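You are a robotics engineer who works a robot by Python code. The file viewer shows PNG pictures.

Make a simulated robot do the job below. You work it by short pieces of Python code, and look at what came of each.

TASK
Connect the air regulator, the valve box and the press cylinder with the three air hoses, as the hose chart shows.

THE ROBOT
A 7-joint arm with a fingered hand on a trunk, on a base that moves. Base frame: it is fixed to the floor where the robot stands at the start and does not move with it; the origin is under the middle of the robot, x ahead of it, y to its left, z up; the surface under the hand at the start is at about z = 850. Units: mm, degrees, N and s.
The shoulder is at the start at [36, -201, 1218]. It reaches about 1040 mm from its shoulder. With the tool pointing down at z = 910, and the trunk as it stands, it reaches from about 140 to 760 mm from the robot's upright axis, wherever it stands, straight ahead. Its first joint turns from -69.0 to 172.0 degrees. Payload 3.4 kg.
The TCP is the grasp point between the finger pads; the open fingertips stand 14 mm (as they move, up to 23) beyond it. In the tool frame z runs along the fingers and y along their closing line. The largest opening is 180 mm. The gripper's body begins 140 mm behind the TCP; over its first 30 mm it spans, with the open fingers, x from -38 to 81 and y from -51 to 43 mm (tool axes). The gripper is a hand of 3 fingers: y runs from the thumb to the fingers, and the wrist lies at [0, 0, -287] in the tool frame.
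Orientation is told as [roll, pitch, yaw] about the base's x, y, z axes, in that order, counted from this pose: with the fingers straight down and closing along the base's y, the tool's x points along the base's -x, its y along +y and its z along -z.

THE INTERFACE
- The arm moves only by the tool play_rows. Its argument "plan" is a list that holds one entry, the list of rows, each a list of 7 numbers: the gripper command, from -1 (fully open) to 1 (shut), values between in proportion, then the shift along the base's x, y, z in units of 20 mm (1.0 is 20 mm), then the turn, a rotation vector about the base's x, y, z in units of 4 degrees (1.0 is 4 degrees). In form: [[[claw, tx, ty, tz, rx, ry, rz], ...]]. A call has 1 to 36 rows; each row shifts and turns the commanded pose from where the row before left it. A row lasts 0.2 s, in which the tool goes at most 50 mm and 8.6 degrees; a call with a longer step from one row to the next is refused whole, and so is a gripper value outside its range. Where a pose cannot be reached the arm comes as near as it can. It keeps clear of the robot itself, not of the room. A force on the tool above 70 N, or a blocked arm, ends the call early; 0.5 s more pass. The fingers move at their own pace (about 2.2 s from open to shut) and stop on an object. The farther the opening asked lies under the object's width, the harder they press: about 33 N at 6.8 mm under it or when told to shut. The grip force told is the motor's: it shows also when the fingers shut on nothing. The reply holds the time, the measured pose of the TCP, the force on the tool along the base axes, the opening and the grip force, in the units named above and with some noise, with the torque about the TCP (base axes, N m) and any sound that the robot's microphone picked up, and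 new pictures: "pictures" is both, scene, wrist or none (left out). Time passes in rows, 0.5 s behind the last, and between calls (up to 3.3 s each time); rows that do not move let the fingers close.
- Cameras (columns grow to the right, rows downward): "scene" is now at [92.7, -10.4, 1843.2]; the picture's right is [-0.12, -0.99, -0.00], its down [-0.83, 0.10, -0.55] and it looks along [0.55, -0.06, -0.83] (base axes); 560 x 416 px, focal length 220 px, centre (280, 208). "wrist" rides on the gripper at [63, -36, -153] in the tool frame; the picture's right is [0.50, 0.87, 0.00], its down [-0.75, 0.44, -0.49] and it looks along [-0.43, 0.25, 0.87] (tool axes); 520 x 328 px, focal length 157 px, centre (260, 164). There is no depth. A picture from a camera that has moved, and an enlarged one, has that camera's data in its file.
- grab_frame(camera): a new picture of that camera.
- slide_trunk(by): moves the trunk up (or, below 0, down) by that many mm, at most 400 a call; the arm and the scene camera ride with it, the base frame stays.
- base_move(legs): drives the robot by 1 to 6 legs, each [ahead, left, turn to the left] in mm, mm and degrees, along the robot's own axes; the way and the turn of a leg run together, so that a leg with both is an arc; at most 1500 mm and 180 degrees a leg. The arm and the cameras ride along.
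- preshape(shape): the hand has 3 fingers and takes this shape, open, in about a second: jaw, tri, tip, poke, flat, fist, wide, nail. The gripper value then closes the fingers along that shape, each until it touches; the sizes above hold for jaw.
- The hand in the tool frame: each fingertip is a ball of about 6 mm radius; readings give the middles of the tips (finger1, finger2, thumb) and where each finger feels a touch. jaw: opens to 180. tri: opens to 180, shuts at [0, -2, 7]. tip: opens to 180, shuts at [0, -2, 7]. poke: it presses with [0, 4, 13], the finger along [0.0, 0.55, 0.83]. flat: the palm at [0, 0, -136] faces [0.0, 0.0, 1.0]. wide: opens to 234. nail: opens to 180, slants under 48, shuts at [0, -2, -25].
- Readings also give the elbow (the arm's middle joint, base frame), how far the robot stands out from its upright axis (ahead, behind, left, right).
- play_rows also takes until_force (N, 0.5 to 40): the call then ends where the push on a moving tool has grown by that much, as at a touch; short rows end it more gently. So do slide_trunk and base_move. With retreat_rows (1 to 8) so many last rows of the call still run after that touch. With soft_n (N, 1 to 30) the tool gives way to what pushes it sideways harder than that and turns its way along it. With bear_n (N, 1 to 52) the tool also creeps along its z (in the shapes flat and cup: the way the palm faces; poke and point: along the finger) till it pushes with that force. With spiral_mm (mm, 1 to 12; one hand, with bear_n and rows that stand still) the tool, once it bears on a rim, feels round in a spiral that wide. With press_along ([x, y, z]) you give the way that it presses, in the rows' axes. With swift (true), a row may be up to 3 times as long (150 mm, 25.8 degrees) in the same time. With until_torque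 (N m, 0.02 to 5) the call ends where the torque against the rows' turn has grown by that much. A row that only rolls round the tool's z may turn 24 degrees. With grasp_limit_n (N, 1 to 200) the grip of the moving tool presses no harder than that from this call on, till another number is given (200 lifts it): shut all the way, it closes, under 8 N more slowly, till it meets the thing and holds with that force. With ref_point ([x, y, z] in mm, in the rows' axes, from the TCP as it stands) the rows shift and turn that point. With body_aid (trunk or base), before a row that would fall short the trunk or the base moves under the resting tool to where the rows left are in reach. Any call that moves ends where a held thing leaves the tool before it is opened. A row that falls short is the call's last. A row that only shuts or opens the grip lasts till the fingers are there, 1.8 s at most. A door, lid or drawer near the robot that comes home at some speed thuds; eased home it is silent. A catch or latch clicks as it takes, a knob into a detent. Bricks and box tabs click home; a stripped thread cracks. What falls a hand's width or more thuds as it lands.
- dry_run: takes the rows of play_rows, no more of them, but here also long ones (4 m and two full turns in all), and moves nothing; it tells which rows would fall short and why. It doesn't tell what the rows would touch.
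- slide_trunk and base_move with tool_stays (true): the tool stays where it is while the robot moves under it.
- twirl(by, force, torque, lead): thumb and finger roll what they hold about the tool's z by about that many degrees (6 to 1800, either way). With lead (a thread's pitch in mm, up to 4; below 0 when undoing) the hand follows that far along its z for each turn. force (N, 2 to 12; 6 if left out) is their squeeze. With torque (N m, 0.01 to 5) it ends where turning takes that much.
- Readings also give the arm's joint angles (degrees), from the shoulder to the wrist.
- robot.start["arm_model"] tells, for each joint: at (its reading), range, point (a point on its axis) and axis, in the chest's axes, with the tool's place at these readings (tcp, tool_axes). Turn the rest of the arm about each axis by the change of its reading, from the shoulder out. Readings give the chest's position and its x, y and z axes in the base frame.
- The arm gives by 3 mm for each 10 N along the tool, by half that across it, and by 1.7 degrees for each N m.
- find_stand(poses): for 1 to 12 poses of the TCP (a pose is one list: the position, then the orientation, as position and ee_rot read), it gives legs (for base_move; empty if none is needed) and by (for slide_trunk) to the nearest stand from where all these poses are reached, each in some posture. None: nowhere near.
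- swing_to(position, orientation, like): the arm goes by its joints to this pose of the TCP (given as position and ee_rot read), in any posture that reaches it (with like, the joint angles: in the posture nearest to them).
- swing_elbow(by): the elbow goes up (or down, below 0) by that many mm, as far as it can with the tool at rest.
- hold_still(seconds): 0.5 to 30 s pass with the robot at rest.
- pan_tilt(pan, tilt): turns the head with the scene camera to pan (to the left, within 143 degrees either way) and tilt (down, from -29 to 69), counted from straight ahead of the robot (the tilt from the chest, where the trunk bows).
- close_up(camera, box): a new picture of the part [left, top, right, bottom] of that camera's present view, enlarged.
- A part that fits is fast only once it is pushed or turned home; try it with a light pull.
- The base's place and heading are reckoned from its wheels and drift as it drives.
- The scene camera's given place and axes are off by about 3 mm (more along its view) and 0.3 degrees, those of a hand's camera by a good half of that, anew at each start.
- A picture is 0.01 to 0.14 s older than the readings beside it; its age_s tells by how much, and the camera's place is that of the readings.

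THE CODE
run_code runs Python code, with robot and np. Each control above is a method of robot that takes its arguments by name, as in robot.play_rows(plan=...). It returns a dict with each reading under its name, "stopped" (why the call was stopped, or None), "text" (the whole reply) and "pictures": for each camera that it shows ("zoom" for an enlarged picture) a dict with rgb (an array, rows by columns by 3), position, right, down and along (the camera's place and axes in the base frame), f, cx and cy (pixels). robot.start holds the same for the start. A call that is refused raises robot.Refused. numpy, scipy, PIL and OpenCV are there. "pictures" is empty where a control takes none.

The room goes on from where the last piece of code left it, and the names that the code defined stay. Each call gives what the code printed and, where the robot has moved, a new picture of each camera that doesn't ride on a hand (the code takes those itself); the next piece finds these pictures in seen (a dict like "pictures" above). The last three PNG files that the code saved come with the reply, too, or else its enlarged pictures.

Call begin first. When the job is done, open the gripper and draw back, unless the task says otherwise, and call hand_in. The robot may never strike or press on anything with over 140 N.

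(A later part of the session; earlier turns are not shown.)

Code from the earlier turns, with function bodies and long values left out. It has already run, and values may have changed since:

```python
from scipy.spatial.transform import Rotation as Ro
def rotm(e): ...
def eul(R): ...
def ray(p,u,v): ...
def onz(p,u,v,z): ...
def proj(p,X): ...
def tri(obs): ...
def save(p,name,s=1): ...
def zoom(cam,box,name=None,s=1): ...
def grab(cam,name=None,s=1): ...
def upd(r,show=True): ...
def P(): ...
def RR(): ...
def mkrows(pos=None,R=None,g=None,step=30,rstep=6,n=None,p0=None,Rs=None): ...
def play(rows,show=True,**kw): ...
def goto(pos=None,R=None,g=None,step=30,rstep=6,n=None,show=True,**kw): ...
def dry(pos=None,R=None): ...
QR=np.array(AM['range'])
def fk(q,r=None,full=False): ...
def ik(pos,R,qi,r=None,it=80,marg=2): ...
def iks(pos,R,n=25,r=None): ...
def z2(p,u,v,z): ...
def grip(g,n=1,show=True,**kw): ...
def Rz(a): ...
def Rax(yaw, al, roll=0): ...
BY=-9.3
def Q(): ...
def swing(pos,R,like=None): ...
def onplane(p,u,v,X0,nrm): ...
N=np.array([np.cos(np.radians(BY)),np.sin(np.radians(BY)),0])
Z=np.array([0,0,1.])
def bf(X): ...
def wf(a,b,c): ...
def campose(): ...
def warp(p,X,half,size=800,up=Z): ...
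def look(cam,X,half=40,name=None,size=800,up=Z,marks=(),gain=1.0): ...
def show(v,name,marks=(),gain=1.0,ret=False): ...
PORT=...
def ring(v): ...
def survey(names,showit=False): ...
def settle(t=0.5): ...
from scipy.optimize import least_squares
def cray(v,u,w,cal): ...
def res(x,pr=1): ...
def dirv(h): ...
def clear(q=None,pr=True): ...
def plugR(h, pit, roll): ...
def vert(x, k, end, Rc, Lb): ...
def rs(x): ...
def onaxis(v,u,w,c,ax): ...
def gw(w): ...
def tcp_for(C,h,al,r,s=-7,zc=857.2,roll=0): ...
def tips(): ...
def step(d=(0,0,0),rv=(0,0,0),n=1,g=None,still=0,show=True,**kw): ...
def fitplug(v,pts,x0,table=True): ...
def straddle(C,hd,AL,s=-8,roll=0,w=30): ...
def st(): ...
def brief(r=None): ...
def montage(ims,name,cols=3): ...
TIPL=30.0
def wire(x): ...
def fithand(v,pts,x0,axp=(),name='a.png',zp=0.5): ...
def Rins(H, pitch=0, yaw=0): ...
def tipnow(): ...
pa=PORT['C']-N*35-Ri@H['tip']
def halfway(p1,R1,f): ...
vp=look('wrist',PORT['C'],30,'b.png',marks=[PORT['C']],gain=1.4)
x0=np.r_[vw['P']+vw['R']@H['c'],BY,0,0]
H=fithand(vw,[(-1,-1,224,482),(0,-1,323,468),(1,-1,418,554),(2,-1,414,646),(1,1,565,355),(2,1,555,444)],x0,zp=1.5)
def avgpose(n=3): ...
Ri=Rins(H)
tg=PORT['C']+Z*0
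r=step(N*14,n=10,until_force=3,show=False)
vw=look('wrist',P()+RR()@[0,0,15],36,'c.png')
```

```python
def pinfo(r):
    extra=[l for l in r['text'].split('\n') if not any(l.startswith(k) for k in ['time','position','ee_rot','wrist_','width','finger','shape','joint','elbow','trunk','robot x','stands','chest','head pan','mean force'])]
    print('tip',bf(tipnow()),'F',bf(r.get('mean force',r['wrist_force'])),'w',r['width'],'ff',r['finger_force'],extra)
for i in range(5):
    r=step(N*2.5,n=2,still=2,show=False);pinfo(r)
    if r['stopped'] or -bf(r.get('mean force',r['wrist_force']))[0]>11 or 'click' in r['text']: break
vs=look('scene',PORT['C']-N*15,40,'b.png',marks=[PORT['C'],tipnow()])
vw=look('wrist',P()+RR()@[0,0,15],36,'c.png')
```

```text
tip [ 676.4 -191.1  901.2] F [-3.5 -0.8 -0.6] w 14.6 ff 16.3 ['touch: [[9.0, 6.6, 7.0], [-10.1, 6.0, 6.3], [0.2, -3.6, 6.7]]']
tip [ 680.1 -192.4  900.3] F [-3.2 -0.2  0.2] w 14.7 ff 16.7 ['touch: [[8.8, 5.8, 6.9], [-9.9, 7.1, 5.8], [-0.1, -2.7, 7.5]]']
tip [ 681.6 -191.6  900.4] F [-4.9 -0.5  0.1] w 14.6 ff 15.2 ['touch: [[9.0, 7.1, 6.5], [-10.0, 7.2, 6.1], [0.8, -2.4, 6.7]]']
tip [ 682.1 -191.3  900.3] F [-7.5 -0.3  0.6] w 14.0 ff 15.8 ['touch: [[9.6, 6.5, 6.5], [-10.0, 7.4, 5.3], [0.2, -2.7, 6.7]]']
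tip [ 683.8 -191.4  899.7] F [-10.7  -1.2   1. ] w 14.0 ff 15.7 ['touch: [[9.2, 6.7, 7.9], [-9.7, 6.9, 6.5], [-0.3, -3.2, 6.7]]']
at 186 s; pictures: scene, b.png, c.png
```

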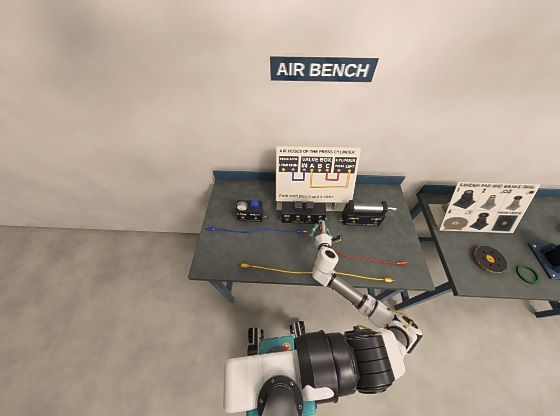

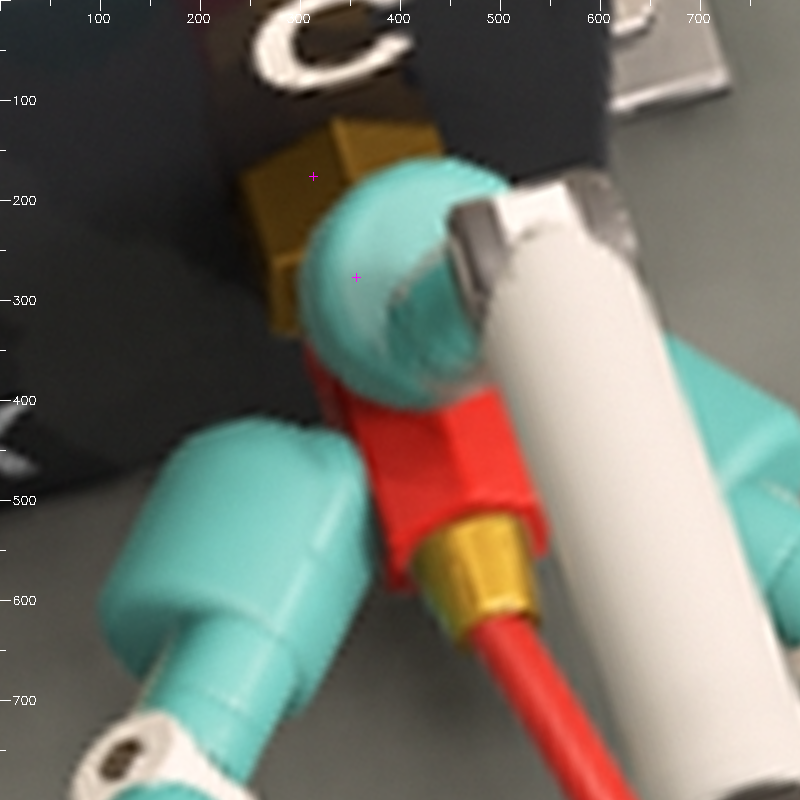

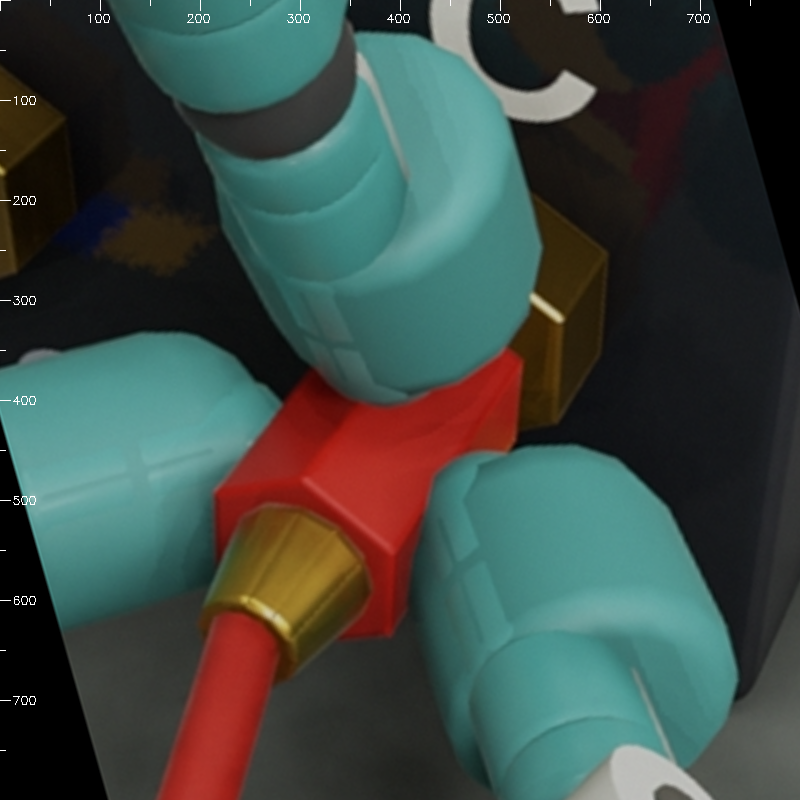

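```python
for i in range(7):
    r=step(N*2,n=2,still=2,show=False);pinfo(r)
    if r['stopped'] or -bf(r.get('mean force',r['wrist_force']))[0]>22 or 'click' in r['text']: break
vs=look('scene',PORT['C']-N*15,40,'b.png',marks=[PORT['C'],tipnow()])
vw=look('wrist',P()+RR()@[0,0,15],36,'c.png')
```

```text
tip [ 684.2 -190.8  900.9] F [-11.5  -0.1   1.5] w 14.1 ff 15.8 ['touch: [[9.2, 8.4, 7.0], [-9.7, 8.1, 7.1], [-0.3, -2.6, 7.0]]']
tip [ 688.3 -191.6  901.3] F [-11.3  -0.9   1.4] w 14.0 ff 15.7 ['touch: [[8.6, 8.3, 7.0], [-10.6, 7.2, 5.5], [-0.2, -2.2, 7.3]]', 'heard: snap']
tip [ 688.8 -192.1  901. ] F [-11.6  -0.7   0.8] w 14.0 ff 15.8 ['touch: [[9.5, 7.8, 6.9], [-10.6, 8.0, 5.7], [-0.6, -2.5, 7.2]]']
tip [ 689.4 -190.4  901.1] F [-14.5  -0.9   1.4] w 14.0 ff 16.3 ['touch: [[9.3, 8.5, 7.1], [-9.6, 7.8, 6.7], [0.3, -1.7, 6.8]]']
tip [ 690.  -191.6  900.1] F [-16.8  -1.2   1.7] w 14.6 ff 16.1 ['touch: [[8.8, 8.7, 5.9], [-9.2, 8.3, 5.8], [-0.2, -1.9, 6.8]]']
tip [ 696.2 -192.4  905.3] F [-8.8  0.1  5.6] w 8.7 ff 0.0 ['touch: [[7.3, 2.6, 12.2], [-7.3, 0.0, 11.8], -]']
tip [ 695.9 -192.8  906.6] F [-3.6 -0.2  3.4] w 8.2 ff 5.0 ['touch: [[5.0, 1.6, 12.2], [-7.6, -0.3, 11.7], -]', 'stopped in row 1: the held thing left the tool; the commanded pose is now the measured one']
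at 194 s; pictures: scene, b.png, c.png
```

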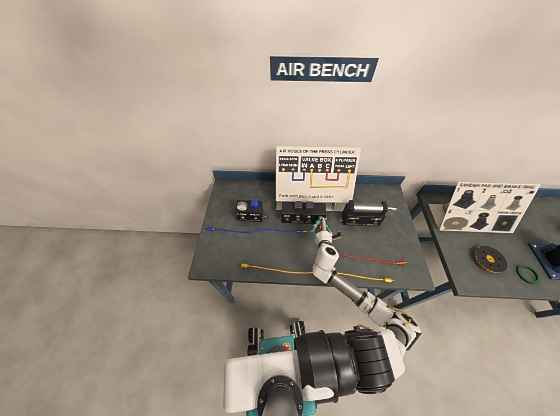

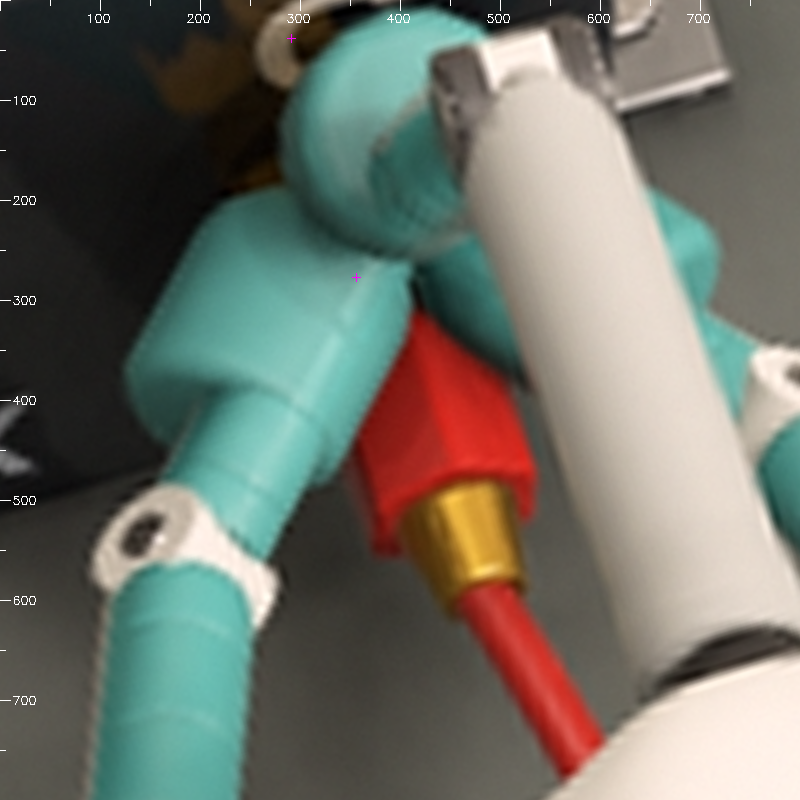

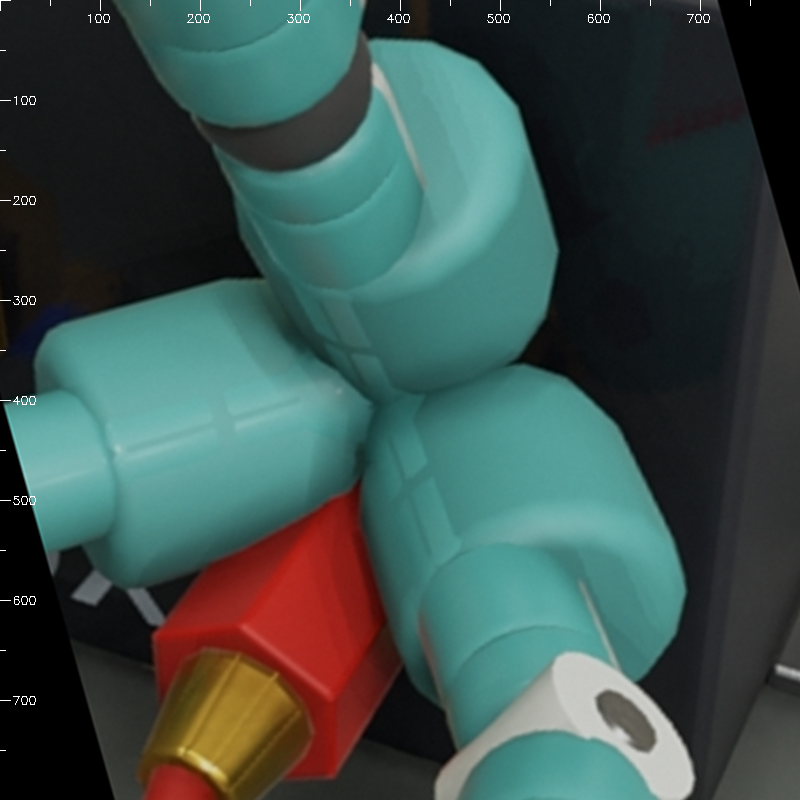

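```python
r=step(-N*8+Z*6,n=3,show=False);pinfo(r)
r=step(-N*4+Z*4,n=2,g=gw(50),still=2,show=False);pinfo(r)
r=step(-N*20+Z*10,n=3,still=2,show=False);pinfo(r)
vs=look('scene',PORT['C']-N*15,40,'b.png')
vw=look('wrist',PORT['C']-N*12,36,'c.png')
```

```text
tip [ 690.7 -193.2  909.4] F [ 0.  -0.3  0.7] w 0.0 ff 16.4 []
tip [ 685.5 -193.2  915.2] F [0.1 0.1 0.1] w 50.4 ff 0.1 []
tip [ 666.3 -194.4  923.3] F [-0.4 -0.1 -0.2] w 50.4 ff 0.0 []
at 198 s; pictures: scene, b.png, c.png
```

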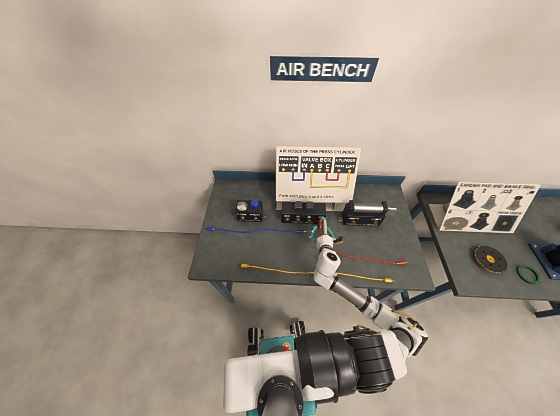

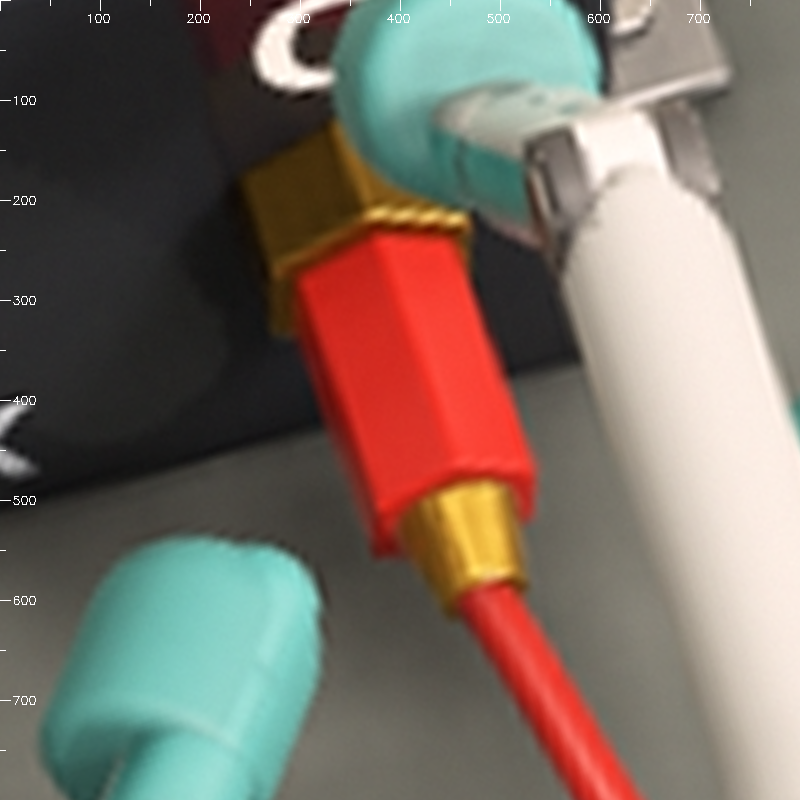

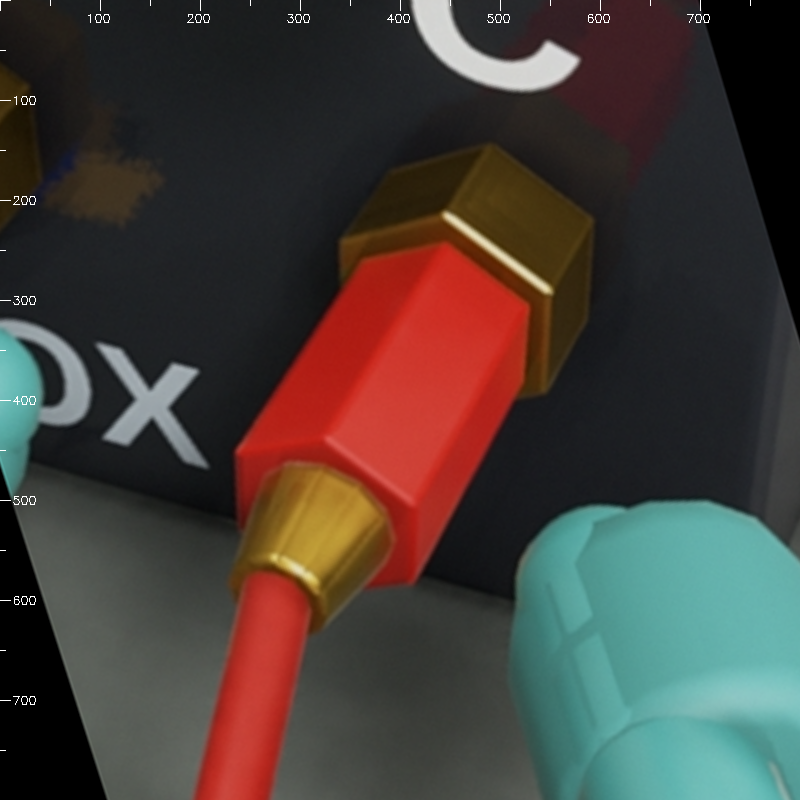

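```python
pts=[(-1,1,362,259),(0,1,446,243),(1,1,528,306),(-1,-1,237,452),(0,-1,327,438),(1,-1,417,505),(2,-1,413,584)]
def rs(x): return np.r_[np.concatenate([proj(vw,vert(x,k,en,x[6],x[7]))-[u,w] for k,en,u,w in pts]),((x[:3]+plugR(*x[3:6])[:,0]*13.8-PORT['C'])*3)]
s=least_squares(rs,np.r_[PORT['C']-N*14,BY,0,0,9.5,27.4]);print(bf(s.x[:3]),np.round(s.x[3:],2).tolist(),np.abs(s.fun).max())
Cp=PORT['C']-N*14
p,R=tcp_for(Cp,BY,30,17,s=-6,zc=Cp[2]-2)
r=goto(p,R,g=gw(36),step=8,show=False);r=step(still=1,show=False);pinfo(r)
r=grip(gw(23),2,show=False)
r=grip(1.0,3,show=False,grasp_limit_n=12);brief()
p1=P()
for i in range(4):
    r=step(-N*1.5,n=2,still=2,show=False);pinfo(r)
    if r['stopped'] or bf(r.get('mean force',r['wrist_force']))[0]>5.5: break
vw2=look('wrist',PORT['C']-N*12,36,'c.png')
```

```text
[ 656.5 -191.5  900. ] [-8.83, 1.19, 2.26, 9.48, 27.91] 1.8355280916283618
tip [ 687.  -191.6  899.7] F [-0.2 -0.1 -0.1] w 36.5 ff 0.0 []
t 202.9 P [ 648.9 -190.8  913.6] w 9.9 ff 0.1 tips [[7.9, 0.3, 4.6], [-8.6, -0.1, 4.5], [0.0, -1.5, 4.0]] ['mean force: [0.54, -0.05, 1.79]'] 
tip [ 684.1 -190.4  904.7] F [-2.1 -1.2  3.5] w 2.4 ff 9.4 ['touch: [[7.6, 2.8, 15.2], [-7.8, 3.1, 14.8], -]', 'stopped in row 3: the held thing left the tool; the commanded pose is now the measured one']
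at 204 s; pictures: scene, c.png
```

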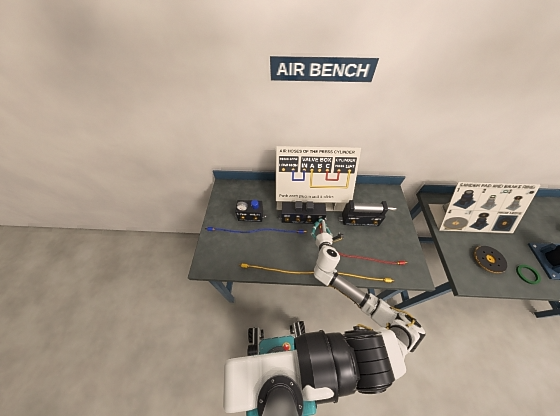

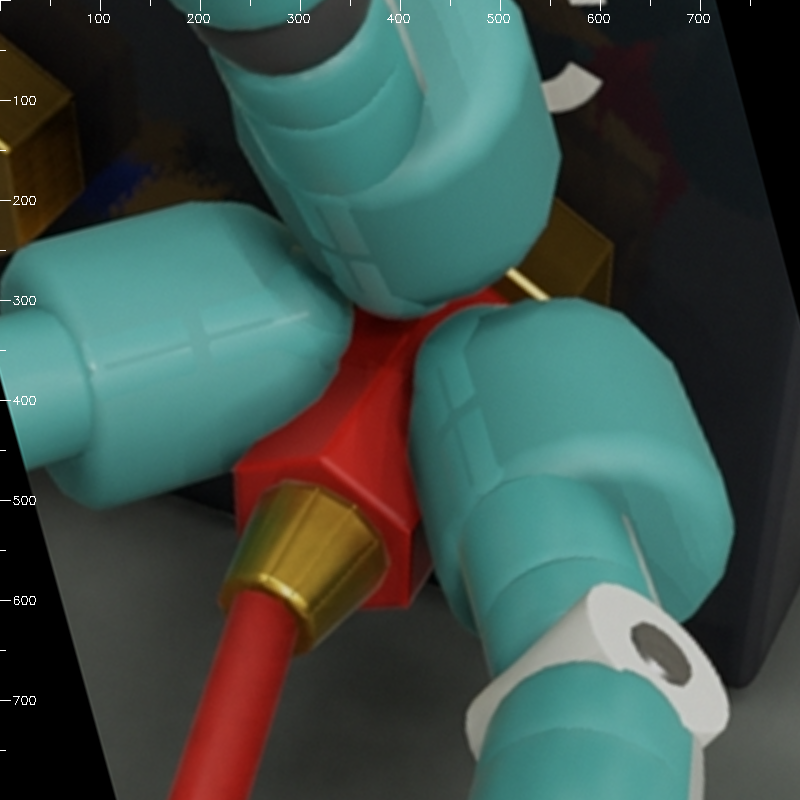

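```python
r=grip(gw(36),3,show=False)
p,R=tcp_for(Cp,BY,28,17,s=-7,zc=Cp[2]-5.5)
r=goto(p,R,step=4,show=False);r=step(still=1,show=False);pinfo(r)
r=grip(gw(24),2,show=False);brief()
r=grip(1.0,3,show=False,grasp_limit_n=6);brief()
r=grip(1.0,3,show=False,grasp_limit_n=11);brief()
for i in range(4):
    r=step(-N*1.5,n=2,still=2,show=False);pinfo(r)
    if r['stopped'] or bf(r.get('mean force',r['wrist_force']))[0]>5.5: break
vw2=look('wrist',PORT['C']-N*12,36,'c.png')
```

```text
tip [ 684.3 -191.2  895.1] F [-0.2 -0.2 -0.2] w 36.5 ff 0.0 []
t 208.3 P [ 645.8 -192.   904.5] w 24.2 ff 0.1 tips [[16.3, 8.9, 8.0], [-17.3, 8.8, 6.9], [0.1, -19.4, 7.2]] ['mean force: [0.2, 0.05, -0.34]'] 
t 209.5 P [ 646.  -191.9  904.5] w 16.4 ff 6.6 tips [[12.5, 7.1, 6.9], [-12.9, 7.0, 7.1], [0.0, -13.5, 7.1]] ['mean force: [0.0, 0.08, 0.05]', 'touch: [[8.7, 6.2, 6.4], [-8.7, 5.7, 7.6], [-0.6, -8.8, 10.0]]'] 
t 210.2 P [ 646.1 -191.5  906. ] w 16.4 ff 11.1 tips [[12.2, 7.7, 6.1], [-12.9, 7.0, 7.1], [0.2, -12.2, 5.9]] ['mean force: [1.07, -0.32, 0.5]', 'touch: [[9.1, 5.9, 6.8], [-8.4, 5.8, 6.9], [-0.5, -8.7, 7.8]]'] 
tip [ 685.4 -190.2  895.3] F [ 3.5 -0.2  0.9] w 16.0 ff 10.7 ['touch: [[7.8, 5.5, 6.9], [-8.3, 5.8, 7.2], [0.3, -9.1, 8.0]]']
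tip [ 685.3 -190.2  895.5] F [ 5.3  0.4 -0.4] w 15.7 ff 11.1 ['touch: [[8.3, 5.5, 7.4], [-8.9, 5.6, 7.2], [0.5, -9.4, 8.4]]']
tip [ 685.  -190.3  895.8] F [6.9 0.4 0.1] w 15.7 ff 10.9 ['touch: [[7.9, 5.7, 7.1], [-9.1, 6.2, 7.2], [-0.3, -9.1, 8.0]]']
at 213 s; pictures: scene, c.png
```

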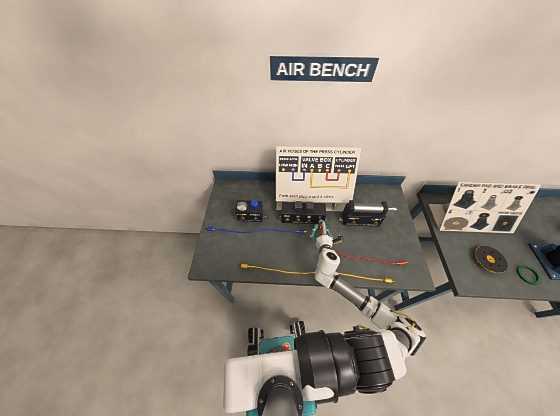

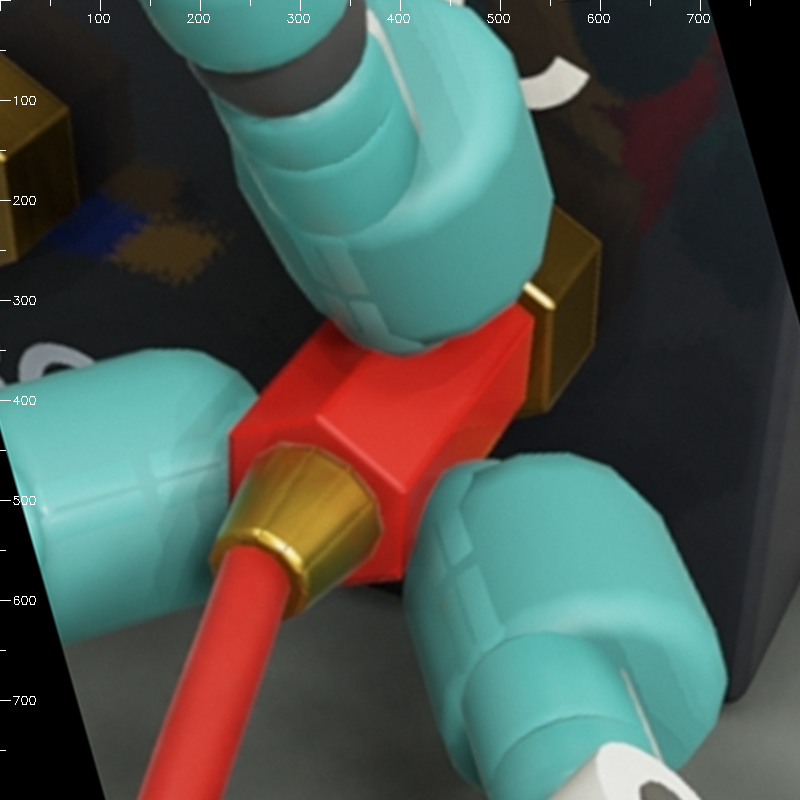

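```python
r=step(N*3.5,n=2,show=False);r=grip(gw(45),3,show=False)
r=step(-N*25+Z*15,n=3,show=False)
r=step(-N*20+Z*100,n=5);
s=grab('scene')
zoom('scene',[190,190,420,300],'a.png',2)
```

```text
t 218.0 stop None pos [563.2, -287.6, 1019.4] rot [-62.1, -0.1, 80.8] F [-0.5, -0.3, -0.6] T [-0.01, 0.04, 0.02] w 45.1 ff 0.0 q [4.2, 52.4, -35.8, 135.2, -13.6, -71.9, -110.2]
   >> joints allow a turn about the tool's z of: [150.0, -80.0]
at 218 s; pictures: scene, a.png
```

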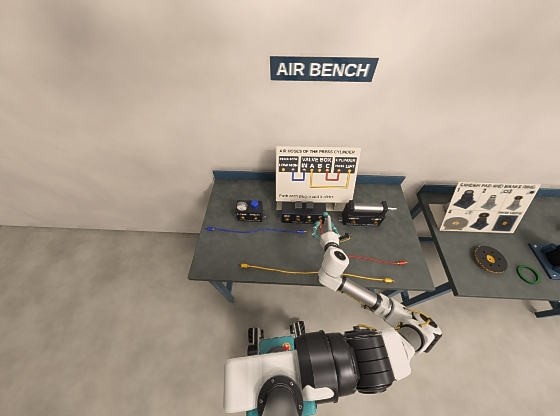

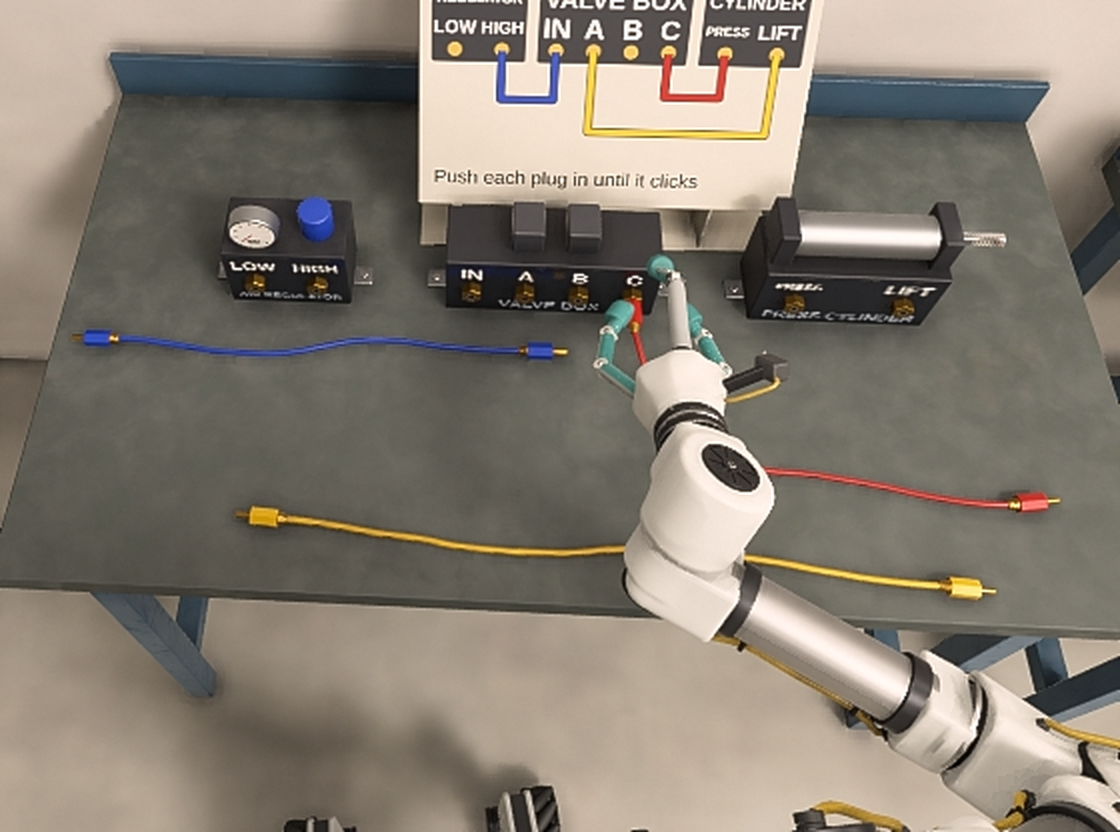

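```python
s=grab('scene')
Cg=onz(s,190+1031*230/1120,245+(502-416)*230/1120,859.5);print(Cg)
vs=look('scene',Cg,50,'a.png')
def track(q,poses,n=8):
    out=[];p0,R0_=fk(q);mm=99
    for p1,R1 in poses:
        rv=Ro.from_matrix(R1@R0_.T).as_rotvec()
        for t in np.linspace(0,1,n+1)[1:]:
            q,ok=ik(p0+(p1-p0)*t,Ro.from_rotvec(rv*t).as_matrix()@R0_,q,it=25)
            if not ok: return -1,out
            mm=min(mm,(q-QR[:,0]).min(),(QR[:,1]-q).min())
        out.append(q);p0,R0_=p1,R1
    return mm,out
def plan(Cg,hd,port,al=33,n=30,roll=0):
    p,R=tcp_for(Cg,hd,al,20,roll=roll);p2,R2=tcp_for(PORT[port]-N*14,BY,30,17,zc=900,roll=roll)
    res=[]
    for m,q,e in iks(p,R,n):
        mm,o=track(q,[(p+Z*50,R),(p2-N*50,R2),(p2,R2)],5)
        if mm>0: res.append((min(m,mm),q,o[-1],e,clear(q,False)))
    res.sort(key=lambda a:-a[0])
    for a in res[:6]: print(round(a[0]),a[1],'->',a[2],'elbow',a[3],'low',round(a[4]))
    return res
res_=plan(Cg,-97,'PRESS')
```

```text
[ 367.8 -671.6  859.5]
10 [  10.4    0.2   29.1   90.4  -57.7  -76.7 -110.5] -> [ -11.    25.6    8.3  114.6   11.7  -46.  -162.4] elbow [ 114.3 -221.4  948.5] low 912
9 [ 89.2  -8.2 129.6 108.1  44.1  -8.2  56.8] -> [ 91.7  -6.4 126.9 109.2 -16.3 -78.4  56. ] elbow [ 403.3 -175.2 1294.3] low 959
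8 [  24.8   70.3  -64.8  104.3   21.  -103.7  -39.1] -> [ 25.9  81.1 -72.3 106.8 -29.2 -36.6 -61.7] elbow [  96.9 -557.8 1183.9] low 928
5 [  -2.2   40.3  -11.2   97.   -15.8 -104.3  -75.2] -> [-13.7  66.2 -21.2 109.1 -16.7 -34.3 -92.8] elbow [  37.7 -448.7 1022.9] low 911
5 [  79.7   70.6 -131.6  107.    36.8  -94.5  -22.7] -> [  87.2   79.5 -139.9  106.   -33.6  -39.7  -46.7] elbow [ 163.6 -560.6 1272.5] low 946
4 [   3.4   58.5  -32.7  101.2    5.2 -106.9  -54.9] -> [ -0.7  76.3 -41.3 107.5 -24.9 -35.1 -73.3] elbow [  58.  -523.9 1107. ] low 917
at 218 s; pictures: a.png
```

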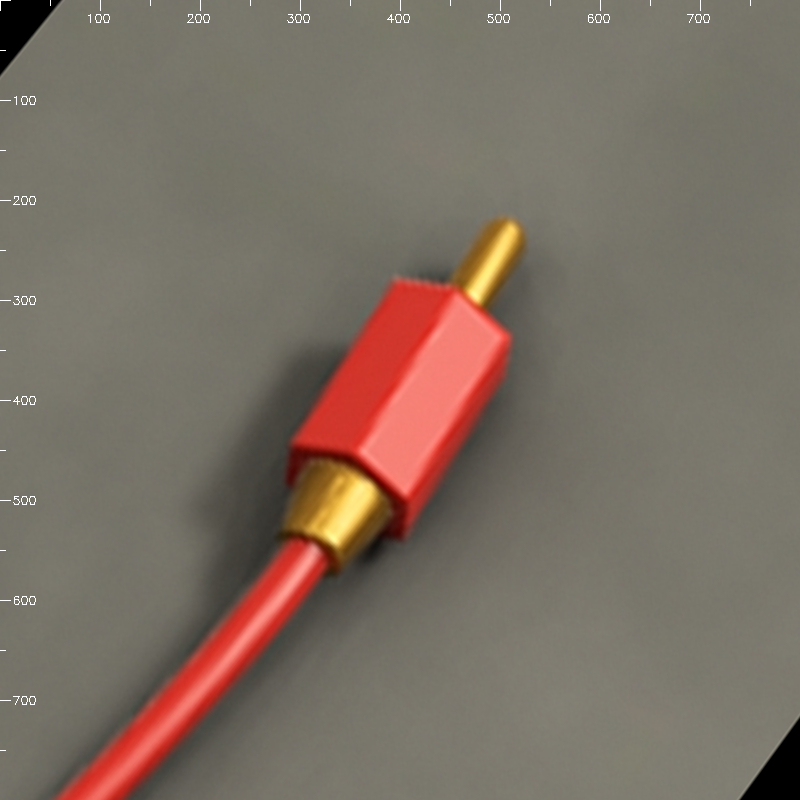

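```python
RC,LB=9.48,27.7
xr=fitplug(vs,[(-1,1,396,278),(0,1,457,287),(1,1,510,336),(-1,-1,291,443),(0,-1,357,448),(1,-1,410,501),(2,-1,405,537)],np.r_[Cg,-97,0,0])
C=xr[:3].copy();hd=xr[3]
def dryp(poses,pr=True):
    rows=[];p0=P();Rs=RR()
    for p1,R1 in poses:
        rows+=mkrows(p1,R1,n=max(2,34//len(poses)),p0=p0,Rs=Rs);p0,Rs=p1,R1
    t=robot.dry_run(plan=[rows])['text'].split('\n')[0]
    if pr: print(t)
    return t
p,R=tcp_for(C,hd,34,21)
p2,R2=tcp_for(PORT['PRESS']-N*14,BY,30,17,zc=900)
dryp([(p+Z*100,R),(p,R),(p+Z*50,R),(p2-N*50,R2),(p2,R2)])
```

```text
plug [ 367.4 -670.5  859.5  -91.2   -0.3    5.7] res 2.7
every row is in reach
at 218 s; pictures: scene
```

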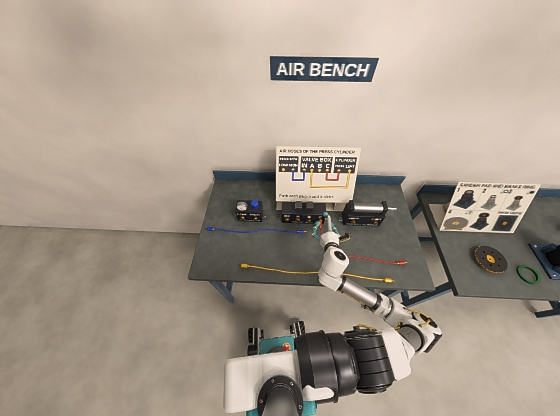

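```python
r=goto(p+Z*100,R,step=25,rstep=5);clear()
r=goto(p+Z*32,R,g=gw(50));settle();clear()
v=look('wrist',C,40,'a.png',marks=wire(xr)[:3])
```

```text
t 222.4 stop None pos [367.4, -663.8, 970.3] rot [-56.0, 0.4, -1.0] F [0.4, -0.4, 0.4] T [0.02, 0.0, 0.01] w 45.1 ff 0.1 q [-6.2, 46.2, -3.3, 113.8, -11.1, -111.3, -85.4]
   >> joints allow a turn about the tool's z of: [320.0, -120.0]
wrist [ 368.6 -423.7 1131.7] offset dir [-0.1  0.6 -0.8] -66 lowest 1016 elbow [  21.  -482.1 1050.7]
t 223.6 stop None pos [366.7, -663.2, 902.7] rot [-56.2, -0.1, -1.5] F [-0.6, 0.2, 1.0] T [-0.03, 0.02, 0.01] w 49.7 ff 0.0 q [-7.7, 43.3, -6.9, 106.7, -14.0, -104.4, -79.4]
   >> joints allow a turn about the tool's z of: [310.0, -130.0]
wrist [ 368.8 -423.7 1064.2] offset dir [-0.2  0.6 -0.8] -66 lowest 949 elbow [  11.1 -466.5 1036. ]
at 224 s; pictures: scene, a.png
```

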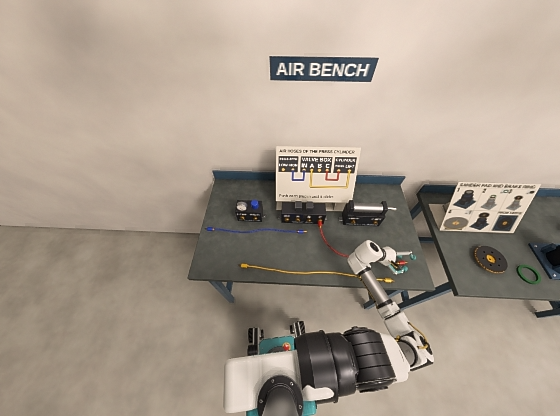

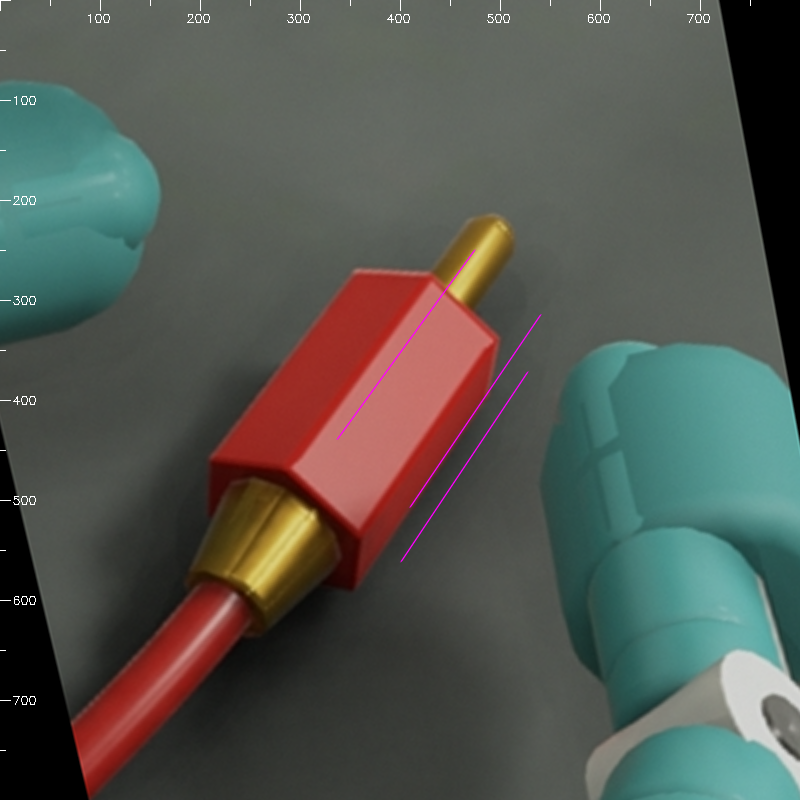

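```python
xr=fitplug(v,[(-1,1,355,270),(0,1,431,274),(1,1,498,340),(-1,-1,210,461),(0,-1,289,468),(1,-1,360,534),(2,-1,355,589)],xr)
C=xr[:3].copy();hd=xr[3]
def pick(C,hd,AL=34,s=-7,roll=0):
    w=30;p,R=tcp_for(C,hd,AL,w/2+6.4,s=s,roll=roll)
    goto(p+Z*22,R,g=gw(w),show=False);step(still=2,show=False)
    goto(p+Z*7,R,show=False);step(still=2,show=False)
    d=p-P();d[2]=0;step(d,still=1,show=False)
    r=step(-Z*12,n=6,until_force=2,show=False);print('touch',np.round((tips()-C)@Rz(hd),1).tolist(),[l for l in r['text'].split('\n') if l.startswith('touch')])
    r=grip(gw(23),3,show=False)
    r=step(-Z*2.5,n=2,still=3,show=False);brief();print(np.round((tips()-C)@Rz(hd),1).tolist())
def close6():
    r=grip(1.0,3,show=False,grasp_limit_n=6);brief();print(np.round((tips()-C)@Rz(hd),1).tolist())
pick(C,hd)
v=look('wrist',C,36,'a.png')
```

```text
plug [ 369.8 -665.5  859.5  -91.3   -0.1    5.4] res 2.4
touch [[-7.5, -18.6, -3.0], [-7.9, 18.2, -2.5], [9.3, -0.9, 23.0]] ['touch: [[25.4, 19.2, 6.9], [-26.0, 19.0, 7.2], -]']
t 231.9 P [ 470.7 -588.9  869.3] w 24.0 ff 0.0 tips [[15.8, 9.7, 7.4], [-16.3, 8.7, 6.5], [0.7, -18.6, 7.1]] [] stopped in row 1: the held thing left the tool; the commanded pose is now the measured one
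[[-7.5, -16.5, -2.4], [-7.9, 15.6, -1.0], [8.0, -1.3, 21.3]]
at 232 s; pictures: scene, a.png
```

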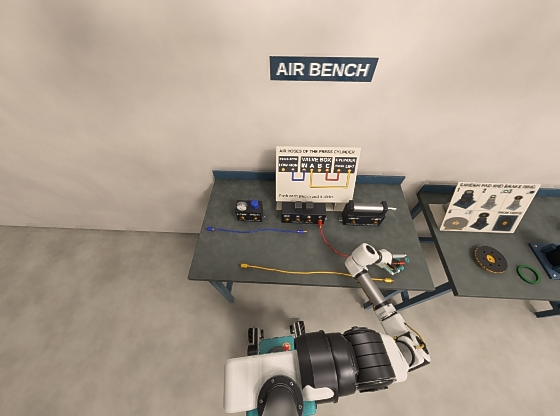

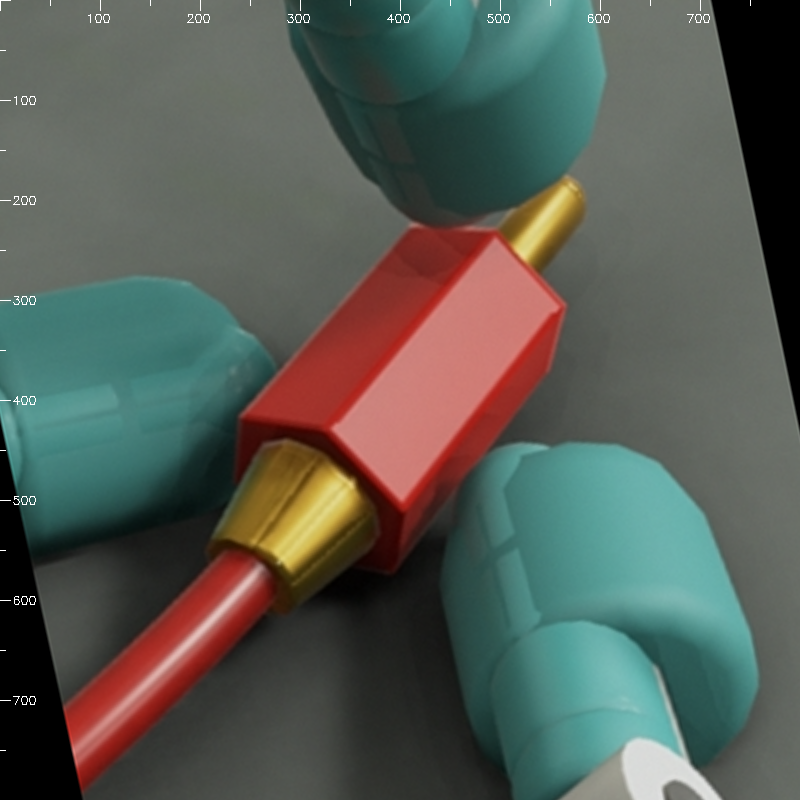

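```python
r=step(-Z*2.5,n=2,still=3,show=False);brief();print(np.round((tips()-C)@Rz(hd),1).tolist())
close6()
v=look('wrist',C,36,'a.png')
```

```text
t 233.3 P [ 471.1 -589.   867.7] w 24.0 ff 0.1 tips [[15.8, 8.1, 6.9], [-15.6, 8.2, 7.2], [0.7, -18.6, 7.1]] ['mean force: [-0.17, 0.16, 1.98]', 'touch: [[22.5, 15.4, 6.7], [-22.5, 17.3, 7.2], -]'] 
[[-6.8, -16.1, -2.4], [-6.8, 15.3, -2.6], [8.2, -0.9, 19.7]]
t 234.6 P [ 469.5 -590.   865.9] w 17.2 ff 5.8 tips [[12.9, 6.2, 7.0], [-12.8, 7.0, 6.8], [0.2, -11.9, 5.7]] ['mean force: [0.06, 0.15, 1.42]', 'touch: [[9.5, 5.1, 7.1], [-9.1, 5.5, 4.2], [0.7, -7.7, 8.5]]'] 
[[-5.0, -14.9, -2.6], [-5.7, 10.8, -3.2], [4.0, -2.1, 13.1]]
at 235 s; pictures: scene, a.png
```

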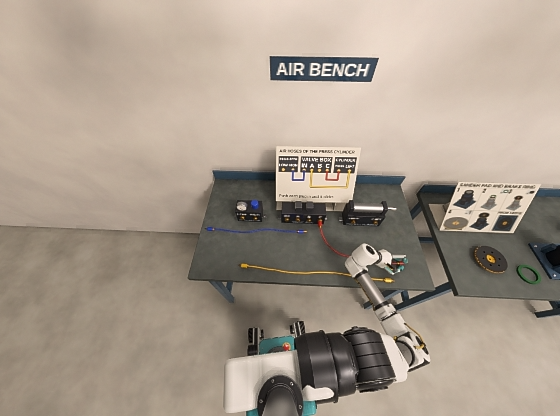

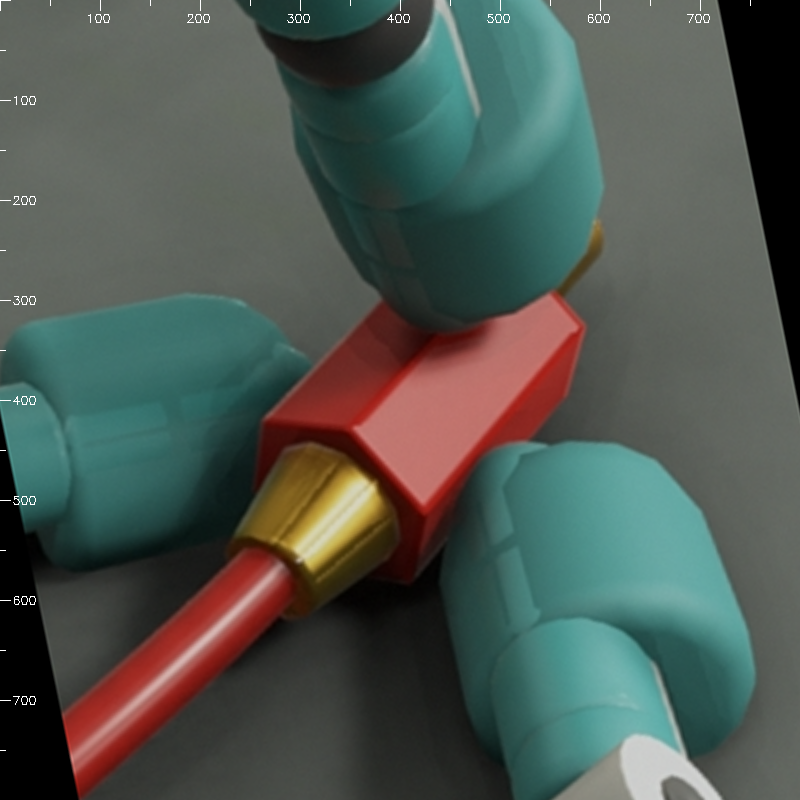

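```python
def liftup(h=50):
    r=step(Z*12,n=6,still=1,show=False);brief()
    if r['stopped']: return False
    r=step(Z*(h-12),n=8,still=1,show=False,grasp_limit_n=10);brief()
    return not r['stopped']
H=dict(ax=np.array([0,-0.52,0.854]),tip=np.array([0,-12,38.]),c=np.array([0,3.6,12.4]))
if liftup():
    Ri=Rins(H);pa=PORT['PRESS']-N*35-Ri@H['tip']
    if 'every row' in dryp([(pa+Z*5,Ri)]):
        r=goto(pa+Z*5,Ri,step=10,rstep=3.5,show=False);brief();clear()
        r=goto(pa,Ri,show=False);settle();brief()
        vw=look('wrist',P()+RR()@[0,0,12],32,'a.png')
        vp=look('wrist',PORT['PRESS'],18,size=400);vp['X']=PORT['PRESS'];b=ring(vp);print(b and bf(onplane(vp,b[1],b[2],PORT['PRESS'],N)))
        vs=look('scene',PORT['PRESS']-N*35,60,'b.png',marks=[PORT['PRESS'],tipnow()])
```

```text
t 236.3 P [ 471.3 -589.6  878.9] w 16.6 ff 5.8 tips [[12.9, 6.2, 7.0], [-12.8, 7.0, 6.8], [0.2, -11.9, 5.7]] ['touch: [[9.1, 5.7, 7.0], [-8.9, 6.4, 6.9], [0.2, -7.6, 9.6]]'] 
t 238.5 P [ 470.9 -589.8  916.8] w 15.9 ff 10.1 tips [[13.4, 8.8, 6.3], [-12.8, 7.8, 7.8], [0.8, -9.6, 6.2]] ['touch: [[10.3, 7.1, 7.1], [-9.2, 7.4, 6.8], [1.2, -5.6, 8.2]]'] 
every row is in reach
t 244.3 P [ 596.4 -371.5  913.9] w 16.2 ff 9.4 tips [[13.4, 8.8, 6.3], [-12.8, 7.8, 7.8], [0.8, -9.6, 6.2]] ['touch: [[9.1, 7.3, 7.1], [-9.0, 7.0, 6.0], [0.9, -6.5, 9.1]]'] 
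wrist [ 281.7 -421.8 1065.8] offset dir [-0.5  0.1 -0.9] -66 lowest 949 elbow [ -36.9 -556.3 1169.3]
t 245.3 P [ 596.3 -372.6  910.7] w 16.2 ff 10.0 tips [[13.4, 8.8, 6.3], [-12.8, 7.8, 7.8], [0.8, -9.6, 6.2]] ['mean force: [-0.14, -0.08, 0.03]', 'touch: [[8.3, 6.7, 6.3], [-9.4, 6.7, 6.9], [1.3, -6.7, 7.2]]'] 
[ 670.5 -371.   899. ]
at 245 s; pictures: scene, a.png, b.png
```

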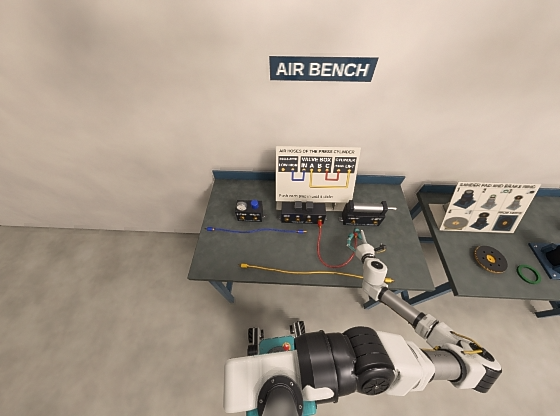

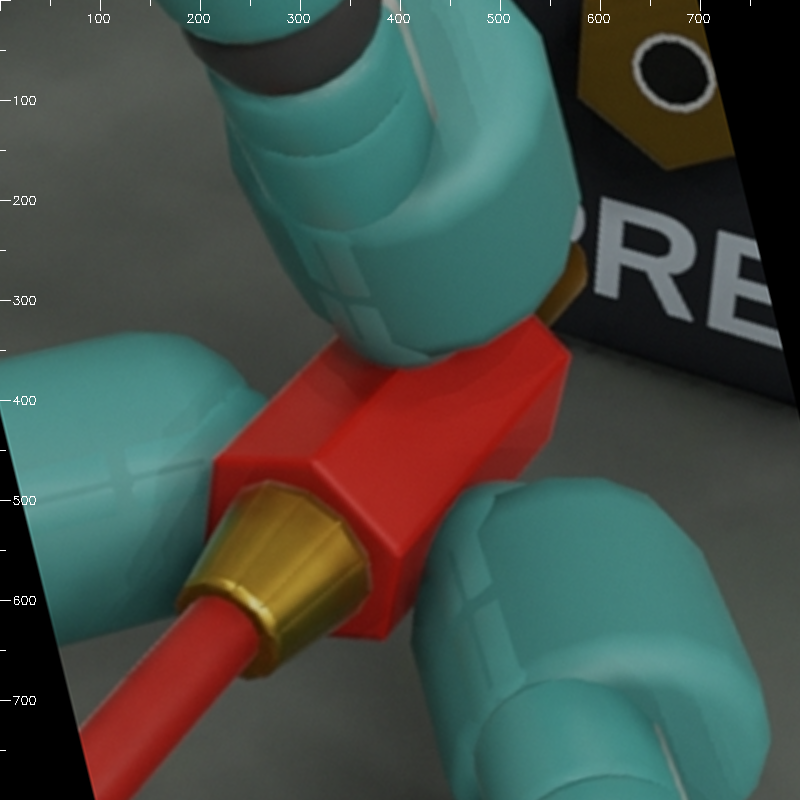

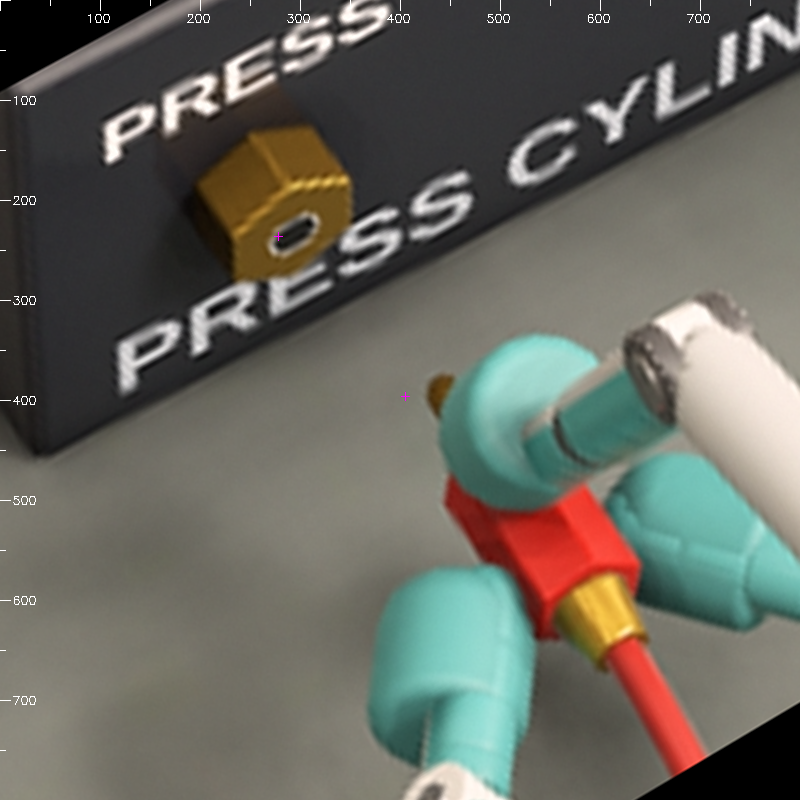

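```python
RC,LB=9.48,27.6
x0=np.r_[vw['P']+vw['R']@H['c'],BY,0,0]
H=fithand(vw,[(-1,-1,216,462),(0,-1,314,462),(1,-1,396,556),(2,-1,385,638),(1,1,571,355),(2,1,550,438)],x0,zp=-1.0)
print('tip',bf(tipnow()), 'plug-frame tip',bf(H['x'][:3]+plugR(*H['x'][3:6])[:,0]*TIPL))
print('port in same view',bf(onplane(vw,675,73,PORT['PRESS'],N)))
print(proj(vs,tipnow())-proj(vs,PORT['PRESS']),np.array([438,380])-[293,233])
```

```text
plug [ 536.9 -465.6  900.5  -12.9   -0.4    7.4] sc 0.998 res 3.0 pinch in plug [-6.9 -0.1 -0.8] thumb [ 1.5  1.9 14.9]
 tool: c [ 0.7  4.1 12.6] ax [0.06, -0.511, 0.857] alpha 31.0 tip [  2.5 -11.3  38.3]
tip [ 634.9 -375.2  900.5] plug-frame tip [ 635.  -374.6  900.3]
port in same view [ 670.5 -371.2  899.1]
[141.4 156.8] [145 147]
at 245 s; pictures: a.png
```

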